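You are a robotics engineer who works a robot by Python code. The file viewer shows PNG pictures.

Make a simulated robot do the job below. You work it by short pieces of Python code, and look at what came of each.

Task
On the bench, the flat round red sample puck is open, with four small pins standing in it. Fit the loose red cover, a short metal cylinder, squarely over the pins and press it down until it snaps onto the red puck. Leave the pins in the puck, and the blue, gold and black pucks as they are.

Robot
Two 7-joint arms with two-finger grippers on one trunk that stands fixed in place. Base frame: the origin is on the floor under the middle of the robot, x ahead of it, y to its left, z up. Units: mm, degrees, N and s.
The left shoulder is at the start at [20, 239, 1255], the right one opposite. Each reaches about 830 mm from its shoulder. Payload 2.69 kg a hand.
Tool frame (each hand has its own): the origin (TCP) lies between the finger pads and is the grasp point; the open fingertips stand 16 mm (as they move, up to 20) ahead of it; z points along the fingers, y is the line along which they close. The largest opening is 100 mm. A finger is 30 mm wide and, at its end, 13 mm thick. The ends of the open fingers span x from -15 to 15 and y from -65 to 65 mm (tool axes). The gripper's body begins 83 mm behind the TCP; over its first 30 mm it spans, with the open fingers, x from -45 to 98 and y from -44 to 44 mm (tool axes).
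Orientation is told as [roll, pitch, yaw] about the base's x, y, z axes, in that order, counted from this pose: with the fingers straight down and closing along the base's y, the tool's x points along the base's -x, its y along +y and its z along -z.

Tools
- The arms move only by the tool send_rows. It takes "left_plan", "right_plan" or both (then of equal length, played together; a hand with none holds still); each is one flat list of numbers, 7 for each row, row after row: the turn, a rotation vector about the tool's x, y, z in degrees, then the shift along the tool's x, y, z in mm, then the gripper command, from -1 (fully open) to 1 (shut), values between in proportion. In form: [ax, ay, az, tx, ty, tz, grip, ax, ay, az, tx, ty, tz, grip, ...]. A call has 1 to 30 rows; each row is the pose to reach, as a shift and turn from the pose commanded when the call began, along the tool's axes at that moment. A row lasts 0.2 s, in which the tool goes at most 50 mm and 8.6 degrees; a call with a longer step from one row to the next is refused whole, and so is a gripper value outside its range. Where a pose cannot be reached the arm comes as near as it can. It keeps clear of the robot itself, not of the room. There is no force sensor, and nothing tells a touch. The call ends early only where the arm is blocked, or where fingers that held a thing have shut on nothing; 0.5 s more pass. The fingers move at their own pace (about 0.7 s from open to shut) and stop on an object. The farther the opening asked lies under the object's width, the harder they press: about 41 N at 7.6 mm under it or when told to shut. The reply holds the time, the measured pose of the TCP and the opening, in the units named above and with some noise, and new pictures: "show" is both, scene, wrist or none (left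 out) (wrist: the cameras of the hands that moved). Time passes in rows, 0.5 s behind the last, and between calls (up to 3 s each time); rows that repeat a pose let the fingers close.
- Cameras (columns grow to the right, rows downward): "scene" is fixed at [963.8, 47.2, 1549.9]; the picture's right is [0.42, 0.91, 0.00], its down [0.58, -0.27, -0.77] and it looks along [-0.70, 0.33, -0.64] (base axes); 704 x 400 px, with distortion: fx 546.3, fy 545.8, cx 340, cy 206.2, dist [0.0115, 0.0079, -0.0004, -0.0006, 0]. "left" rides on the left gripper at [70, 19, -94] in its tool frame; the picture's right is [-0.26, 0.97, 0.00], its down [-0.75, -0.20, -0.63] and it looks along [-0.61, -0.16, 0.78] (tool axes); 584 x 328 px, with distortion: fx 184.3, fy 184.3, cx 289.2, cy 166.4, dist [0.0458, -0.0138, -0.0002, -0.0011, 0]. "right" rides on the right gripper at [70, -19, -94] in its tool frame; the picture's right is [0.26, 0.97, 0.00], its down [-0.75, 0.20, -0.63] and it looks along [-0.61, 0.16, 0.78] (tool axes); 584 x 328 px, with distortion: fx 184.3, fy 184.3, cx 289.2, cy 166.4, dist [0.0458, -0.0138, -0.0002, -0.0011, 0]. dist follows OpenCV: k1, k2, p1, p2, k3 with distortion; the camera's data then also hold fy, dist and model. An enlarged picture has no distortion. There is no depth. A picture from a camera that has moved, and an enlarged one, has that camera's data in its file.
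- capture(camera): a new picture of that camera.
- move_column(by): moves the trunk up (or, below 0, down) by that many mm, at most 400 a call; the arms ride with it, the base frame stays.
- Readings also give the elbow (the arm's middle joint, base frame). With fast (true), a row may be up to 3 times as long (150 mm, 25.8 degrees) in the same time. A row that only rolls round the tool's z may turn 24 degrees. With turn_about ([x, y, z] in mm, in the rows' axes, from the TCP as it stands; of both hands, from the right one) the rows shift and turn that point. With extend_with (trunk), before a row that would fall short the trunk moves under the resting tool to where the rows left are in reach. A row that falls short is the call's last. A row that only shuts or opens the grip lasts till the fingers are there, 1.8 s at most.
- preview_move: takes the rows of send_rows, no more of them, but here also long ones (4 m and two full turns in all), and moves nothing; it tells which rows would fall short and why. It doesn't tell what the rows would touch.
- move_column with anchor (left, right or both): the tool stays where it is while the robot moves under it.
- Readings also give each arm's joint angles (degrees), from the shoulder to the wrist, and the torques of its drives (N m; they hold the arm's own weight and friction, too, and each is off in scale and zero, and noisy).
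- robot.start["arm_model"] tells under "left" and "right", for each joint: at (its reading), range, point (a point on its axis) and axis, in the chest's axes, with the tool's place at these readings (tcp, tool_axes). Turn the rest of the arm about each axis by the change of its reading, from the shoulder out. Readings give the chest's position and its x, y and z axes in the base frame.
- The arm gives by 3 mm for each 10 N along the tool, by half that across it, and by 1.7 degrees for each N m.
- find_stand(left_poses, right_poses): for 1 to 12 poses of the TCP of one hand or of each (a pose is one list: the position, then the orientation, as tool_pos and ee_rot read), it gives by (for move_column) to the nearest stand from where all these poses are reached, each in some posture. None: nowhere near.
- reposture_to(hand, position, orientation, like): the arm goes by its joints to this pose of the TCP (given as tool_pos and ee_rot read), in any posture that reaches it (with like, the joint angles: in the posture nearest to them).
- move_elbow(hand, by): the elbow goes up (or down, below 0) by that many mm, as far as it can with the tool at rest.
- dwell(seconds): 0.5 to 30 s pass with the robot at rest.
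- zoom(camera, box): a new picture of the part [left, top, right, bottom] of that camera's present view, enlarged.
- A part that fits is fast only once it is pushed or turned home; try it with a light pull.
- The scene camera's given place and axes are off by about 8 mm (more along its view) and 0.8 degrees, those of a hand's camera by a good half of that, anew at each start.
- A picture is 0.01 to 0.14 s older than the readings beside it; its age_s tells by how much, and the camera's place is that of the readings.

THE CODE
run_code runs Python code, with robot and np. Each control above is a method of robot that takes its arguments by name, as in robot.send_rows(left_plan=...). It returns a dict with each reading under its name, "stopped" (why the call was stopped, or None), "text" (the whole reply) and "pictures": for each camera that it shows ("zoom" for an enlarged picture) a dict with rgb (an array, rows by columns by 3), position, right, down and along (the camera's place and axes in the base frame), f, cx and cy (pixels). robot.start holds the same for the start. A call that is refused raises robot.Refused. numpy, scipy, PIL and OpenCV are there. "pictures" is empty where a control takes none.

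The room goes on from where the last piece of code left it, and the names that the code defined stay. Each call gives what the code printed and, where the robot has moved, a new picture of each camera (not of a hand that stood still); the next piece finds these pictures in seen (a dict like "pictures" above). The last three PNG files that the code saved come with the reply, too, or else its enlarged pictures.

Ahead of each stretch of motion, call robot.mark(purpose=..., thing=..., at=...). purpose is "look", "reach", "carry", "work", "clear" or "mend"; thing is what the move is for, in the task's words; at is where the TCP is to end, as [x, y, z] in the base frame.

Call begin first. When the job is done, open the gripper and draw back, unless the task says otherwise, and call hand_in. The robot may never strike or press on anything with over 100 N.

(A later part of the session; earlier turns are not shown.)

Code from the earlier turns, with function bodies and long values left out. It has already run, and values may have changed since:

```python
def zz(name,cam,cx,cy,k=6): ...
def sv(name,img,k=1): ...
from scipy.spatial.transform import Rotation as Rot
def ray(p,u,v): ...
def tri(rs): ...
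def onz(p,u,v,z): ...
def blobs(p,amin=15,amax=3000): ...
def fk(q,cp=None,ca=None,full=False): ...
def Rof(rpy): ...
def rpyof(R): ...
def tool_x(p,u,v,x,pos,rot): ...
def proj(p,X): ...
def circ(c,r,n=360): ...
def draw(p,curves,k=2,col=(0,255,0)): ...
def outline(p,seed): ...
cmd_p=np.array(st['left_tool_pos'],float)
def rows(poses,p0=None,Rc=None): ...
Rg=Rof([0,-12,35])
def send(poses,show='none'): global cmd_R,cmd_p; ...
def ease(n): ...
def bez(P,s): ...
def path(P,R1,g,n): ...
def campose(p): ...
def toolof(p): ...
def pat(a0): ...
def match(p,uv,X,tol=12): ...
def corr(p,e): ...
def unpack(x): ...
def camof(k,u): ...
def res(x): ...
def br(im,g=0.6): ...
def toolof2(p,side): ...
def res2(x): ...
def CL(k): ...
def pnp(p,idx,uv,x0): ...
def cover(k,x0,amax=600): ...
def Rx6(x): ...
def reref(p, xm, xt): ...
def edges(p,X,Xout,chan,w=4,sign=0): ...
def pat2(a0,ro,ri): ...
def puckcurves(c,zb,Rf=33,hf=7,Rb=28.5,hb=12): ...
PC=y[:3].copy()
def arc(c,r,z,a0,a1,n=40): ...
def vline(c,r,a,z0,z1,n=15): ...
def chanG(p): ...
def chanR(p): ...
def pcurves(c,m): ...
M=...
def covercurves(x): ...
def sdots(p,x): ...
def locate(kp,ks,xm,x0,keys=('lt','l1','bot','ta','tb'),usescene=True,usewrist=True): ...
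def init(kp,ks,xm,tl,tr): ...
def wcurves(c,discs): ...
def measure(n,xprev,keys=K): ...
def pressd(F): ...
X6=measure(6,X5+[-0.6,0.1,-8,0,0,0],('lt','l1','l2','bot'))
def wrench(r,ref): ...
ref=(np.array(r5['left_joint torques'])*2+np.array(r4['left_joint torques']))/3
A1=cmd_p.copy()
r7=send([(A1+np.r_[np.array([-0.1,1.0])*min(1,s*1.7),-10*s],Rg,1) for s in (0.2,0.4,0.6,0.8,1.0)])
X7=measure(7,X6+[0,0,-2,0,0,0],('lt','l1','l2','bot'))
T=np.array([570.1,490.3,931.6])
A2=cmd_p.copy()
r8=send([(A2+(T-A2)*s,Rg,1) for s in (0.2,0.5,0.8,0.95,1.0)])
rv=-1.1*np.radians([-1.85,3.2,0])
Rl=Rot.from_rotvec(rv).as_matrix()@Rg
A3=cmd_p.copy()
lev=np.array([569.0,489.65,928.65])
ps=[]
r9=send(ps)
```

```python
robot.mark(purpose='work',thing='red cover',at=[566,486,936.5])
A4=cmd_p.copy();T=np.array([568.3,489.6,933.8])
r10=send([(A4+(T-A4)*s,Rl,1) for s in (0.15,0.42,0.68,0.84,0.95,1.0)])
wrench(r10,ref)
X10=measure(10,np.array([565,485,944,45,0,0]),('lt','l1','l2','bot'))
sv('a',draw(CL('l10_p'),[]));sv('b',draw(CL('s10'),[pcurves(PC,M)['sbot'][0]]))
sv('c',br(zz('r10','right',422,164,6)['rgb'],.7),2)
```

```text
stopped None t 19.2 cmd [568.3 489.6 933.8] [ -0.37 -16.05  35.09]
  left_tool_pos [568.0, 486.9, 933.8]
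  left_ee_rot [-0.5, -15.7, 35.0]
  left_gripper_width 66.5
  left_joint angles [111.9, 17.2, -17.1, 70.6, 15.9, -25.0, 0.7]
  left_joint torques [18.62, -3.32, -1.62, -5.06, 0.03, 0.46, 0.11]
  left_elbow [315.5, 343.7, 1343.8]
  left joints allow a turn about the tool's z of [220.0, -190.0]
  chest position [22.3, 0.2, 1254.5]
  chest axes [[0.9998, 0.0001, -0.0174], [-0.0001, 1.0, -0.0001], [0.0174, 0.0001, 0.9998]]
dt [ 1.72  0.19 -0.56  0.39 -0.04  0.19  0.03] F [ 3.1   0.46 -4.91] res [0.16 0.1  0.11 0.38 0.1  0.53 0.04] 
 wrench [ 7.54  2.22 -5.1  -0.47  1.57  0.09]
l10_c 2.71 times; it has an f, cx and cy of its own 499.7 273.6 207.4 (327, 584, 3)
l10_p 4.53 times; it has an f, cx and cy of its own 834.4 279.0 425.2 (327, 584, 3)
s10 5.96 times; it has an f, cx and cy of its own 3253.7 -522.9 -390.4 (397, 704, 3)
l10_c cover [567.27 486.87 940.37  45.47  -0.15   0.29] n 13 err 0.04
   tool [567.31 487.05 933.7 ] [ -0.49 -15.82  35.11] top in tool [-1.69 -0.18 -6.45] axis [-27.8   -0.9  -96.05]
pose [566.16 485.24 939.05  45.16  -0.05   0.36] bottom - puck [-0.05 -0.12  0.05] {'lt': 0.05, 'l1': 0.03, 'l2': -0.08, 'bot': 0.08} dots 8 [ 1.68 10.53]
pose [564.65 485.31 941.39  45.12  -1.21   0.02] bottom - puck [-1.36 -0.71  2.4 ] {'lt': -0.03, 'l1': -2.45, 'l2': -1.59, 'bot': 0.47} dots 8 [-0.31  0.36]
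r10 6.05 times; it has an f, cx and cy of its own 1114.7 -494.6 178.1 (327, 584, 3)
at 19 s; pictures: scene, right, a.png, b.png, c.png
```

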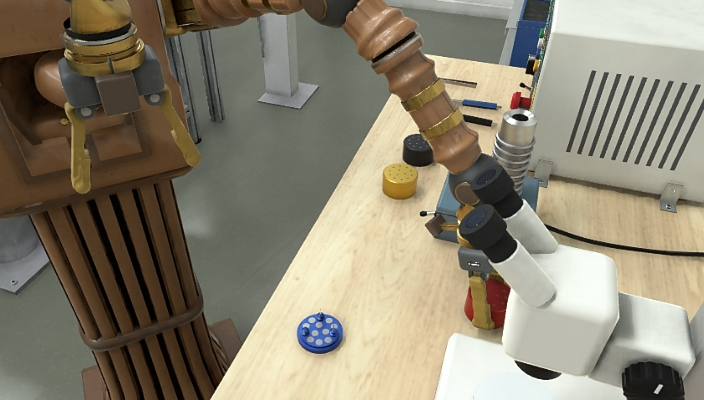

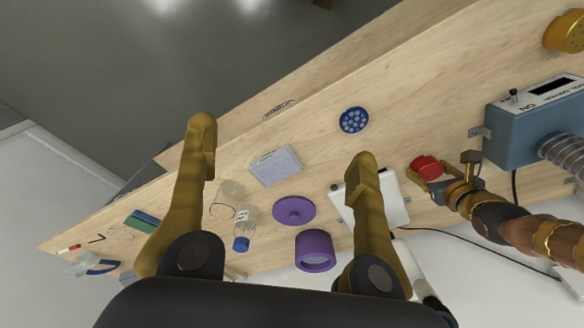

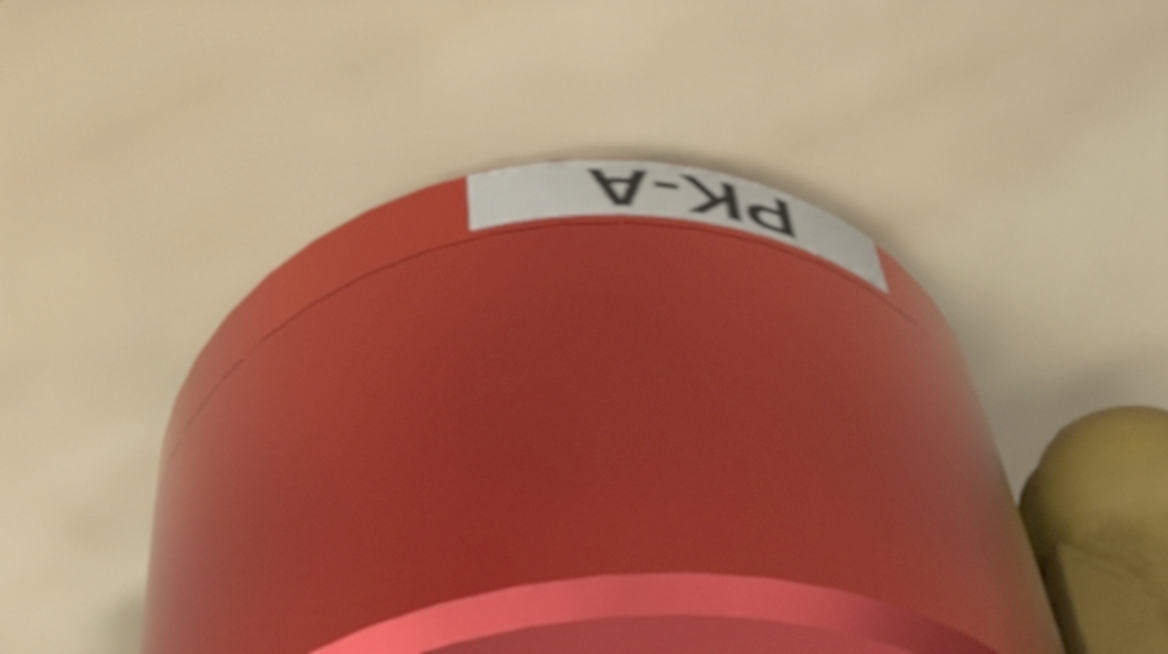

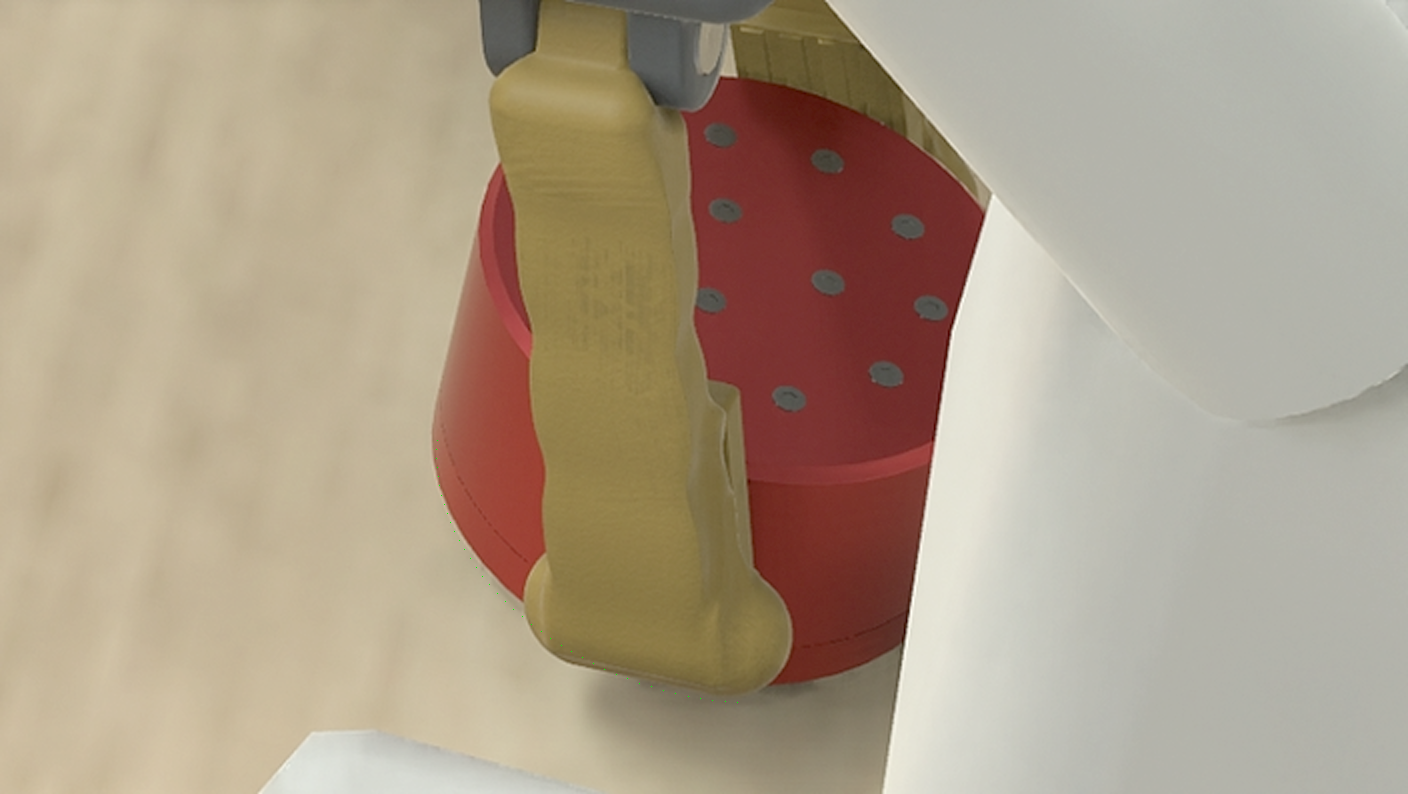

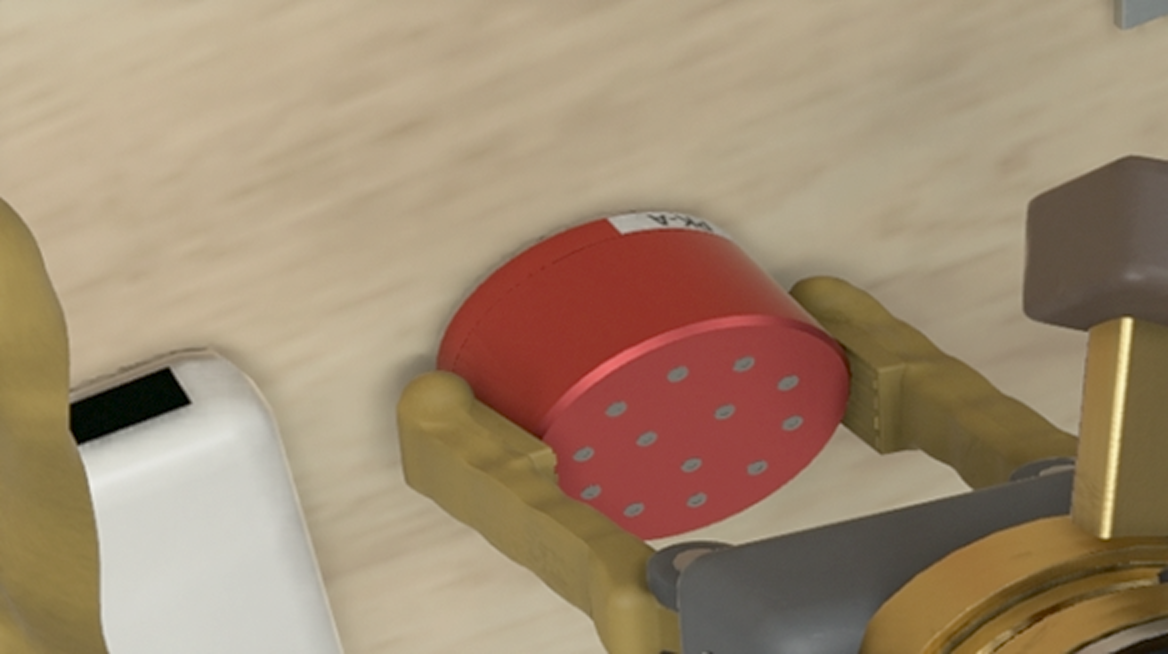

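```python
robot.mark(purpose='carry',thing='red puck with its cover',at=[567,486.5,931.5])
r11=send(path([np.array([568.3,489.6,927.3])],Rl,1,3))
wrench(r11,ref)
robot.mark(purpose='clear',thing='red cover',at=[518,455,1030])
E_=np.array([520,458,1030.])
r12=send([(cmd_p,Rl,-0.8)]+path([cmd_p-60*Rl[:,2],E_],Rl,-1,7))
a=zz('s12','scene',487,305,6);b=zz('r12','right',422,164,6)
xf=cover('s12',np.array([566,485,939,45,0,0]),amax=250)
sv('a',br(a['rgb'],.7),1.6);sv('b',br(b['rgb'],.7),2)
```

```text
stopped None t 20.2 cmd [568.3 489.6 927.3] [ -0.37 -16.05  35.09]
  left_tool_pos [568.6, 486.8, 929.9]
  left_ee_rot [-0.3, -16.0, 35.1]
  left_gripper_width 66.5
  left_joint angles [111.4, 17.2, -17.0, 70.3, 16.0, -24.5, 0.8]
  left_joint torques [14.82, -3.58, -0.12, -4.53, 0.15, 0.08, 0.11]
  left_elbow [313.8, 340.9, 1339.9]
  left joints allow a turn about the tool's z of [220.0, -190.0]
  chest position [21.0, -1.3, 1255.9]
  chest axes [[0.9999, 0.0001, -0.0168], [-0.0001, 1.0, 0.0002], [0.0168, -0.0002, 0.9999]]
dt [-2.08 -0.07  0.94  0.92  0.08 -0.19  0.03] F [-1.01  0.83  4.59] res [ 0.02  0.06  0.05 -0.   -0.04  0.    0.02] 
 wrench [-0.95  0.73  4.62  0.07  0.05  0.04]
stopped None t 22.7 cmd [ 520.  458. 1030.] [ -0.37 -16.05  35.09]
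  left_tool_pos [518.2, 454.8, 1031.9]
  left_ee_rot [-0.3, -15.9, 34.8]
  left_gripper_width 99.9
  left_joint angles [132.7, 11.3, -21.6, 93.4, 14.2, -22.9, 1.0]
  left_joint torques [15.35, -4.72, -1.39, -4.98, 0.01, 0.2, 0.12]
  left_elbow [271.1, 311.6, 1446.8]
  left joints allow a turn about the tool's z of [230.0, -200.0]
  chest position [21.0, -0.2, 1254.4]
  chest axes [[0.9998, 0.0, -0.0174], [0.0, 1.0, 0.0], [0.0174, 0.0001, 0.9998]]
s12 5.96 times; it has an f, cx and cy of its own 3253.7 -522.9 -390.4 (397, 704, 3)
r12 6.05 times; it has an f, cx and cy of its own 1114.7 -494.6 178.1 (327, 584, 3)
s12 cover [565.33 484.82 939.5   45.47   0.03  -0.05] n 13 err 0.03
at 23 s; pictures: scene, left, a.png, b.png
```

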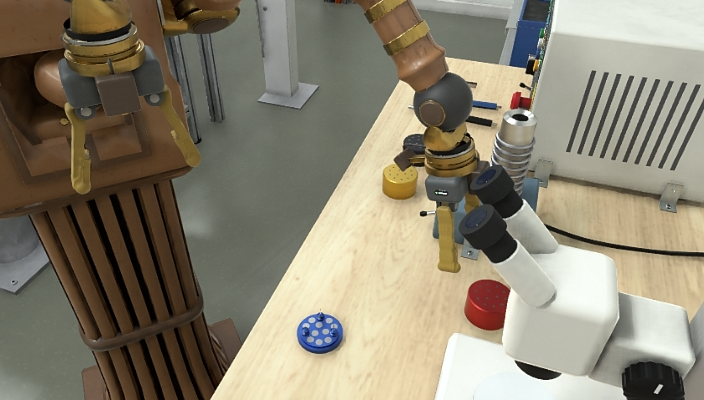

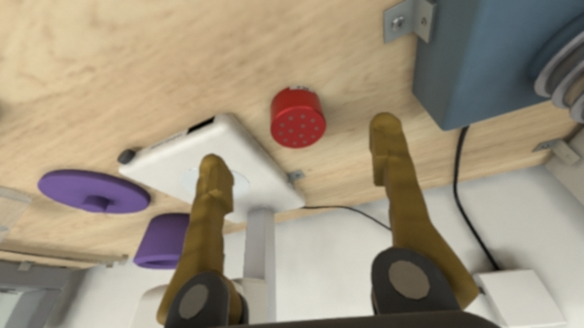

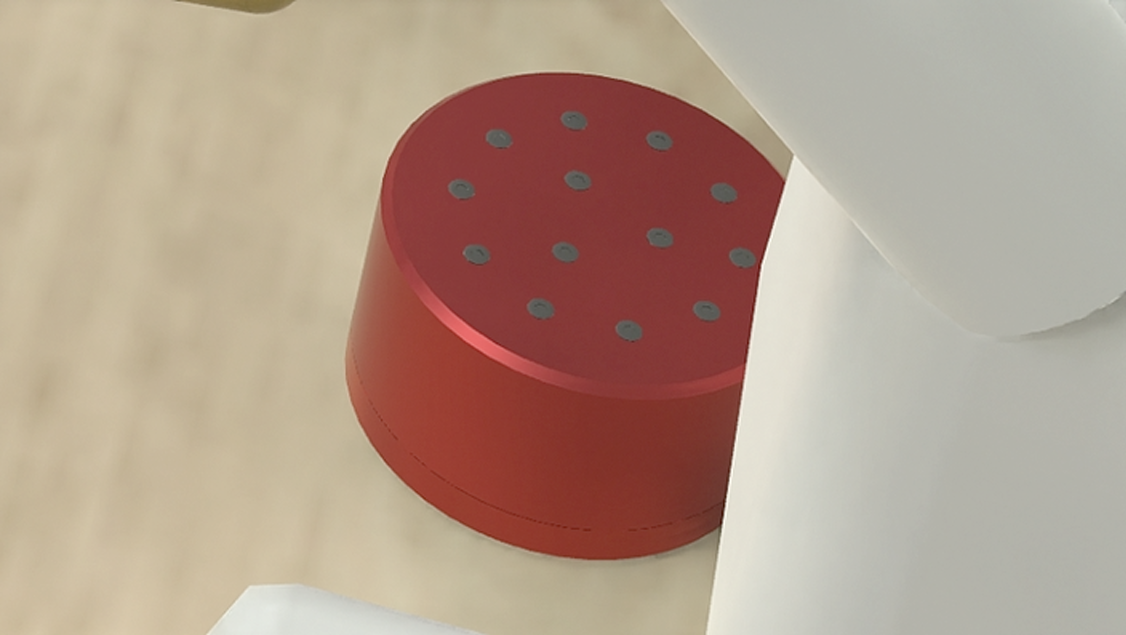

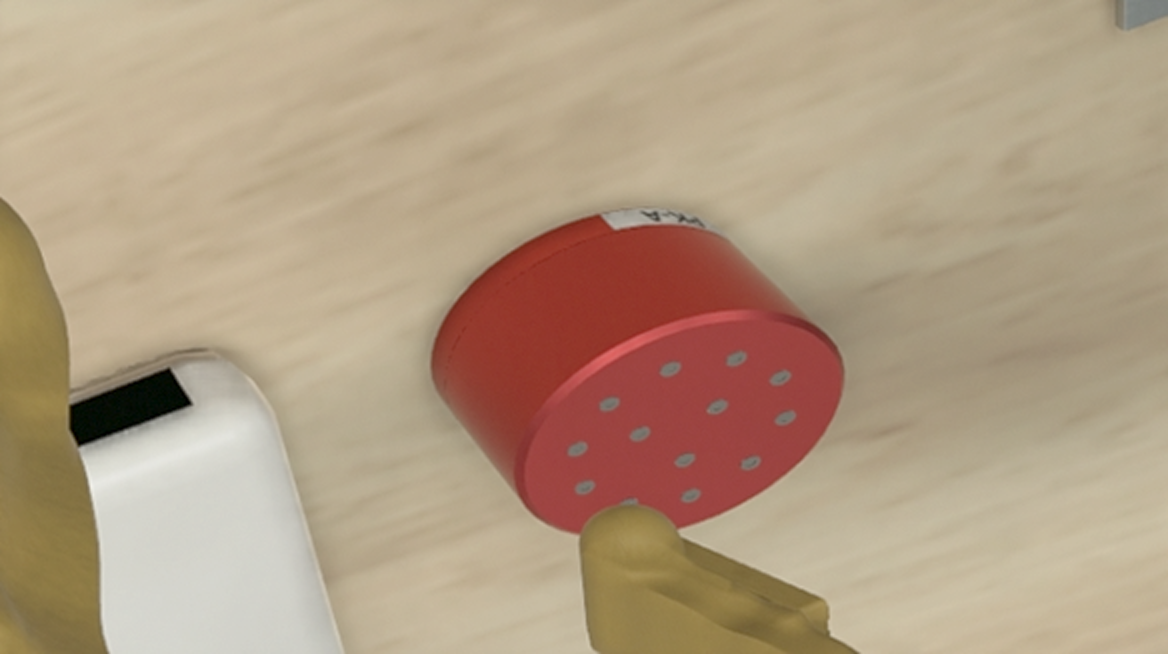

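Request:
hand_in()

```text
Handed in.
```

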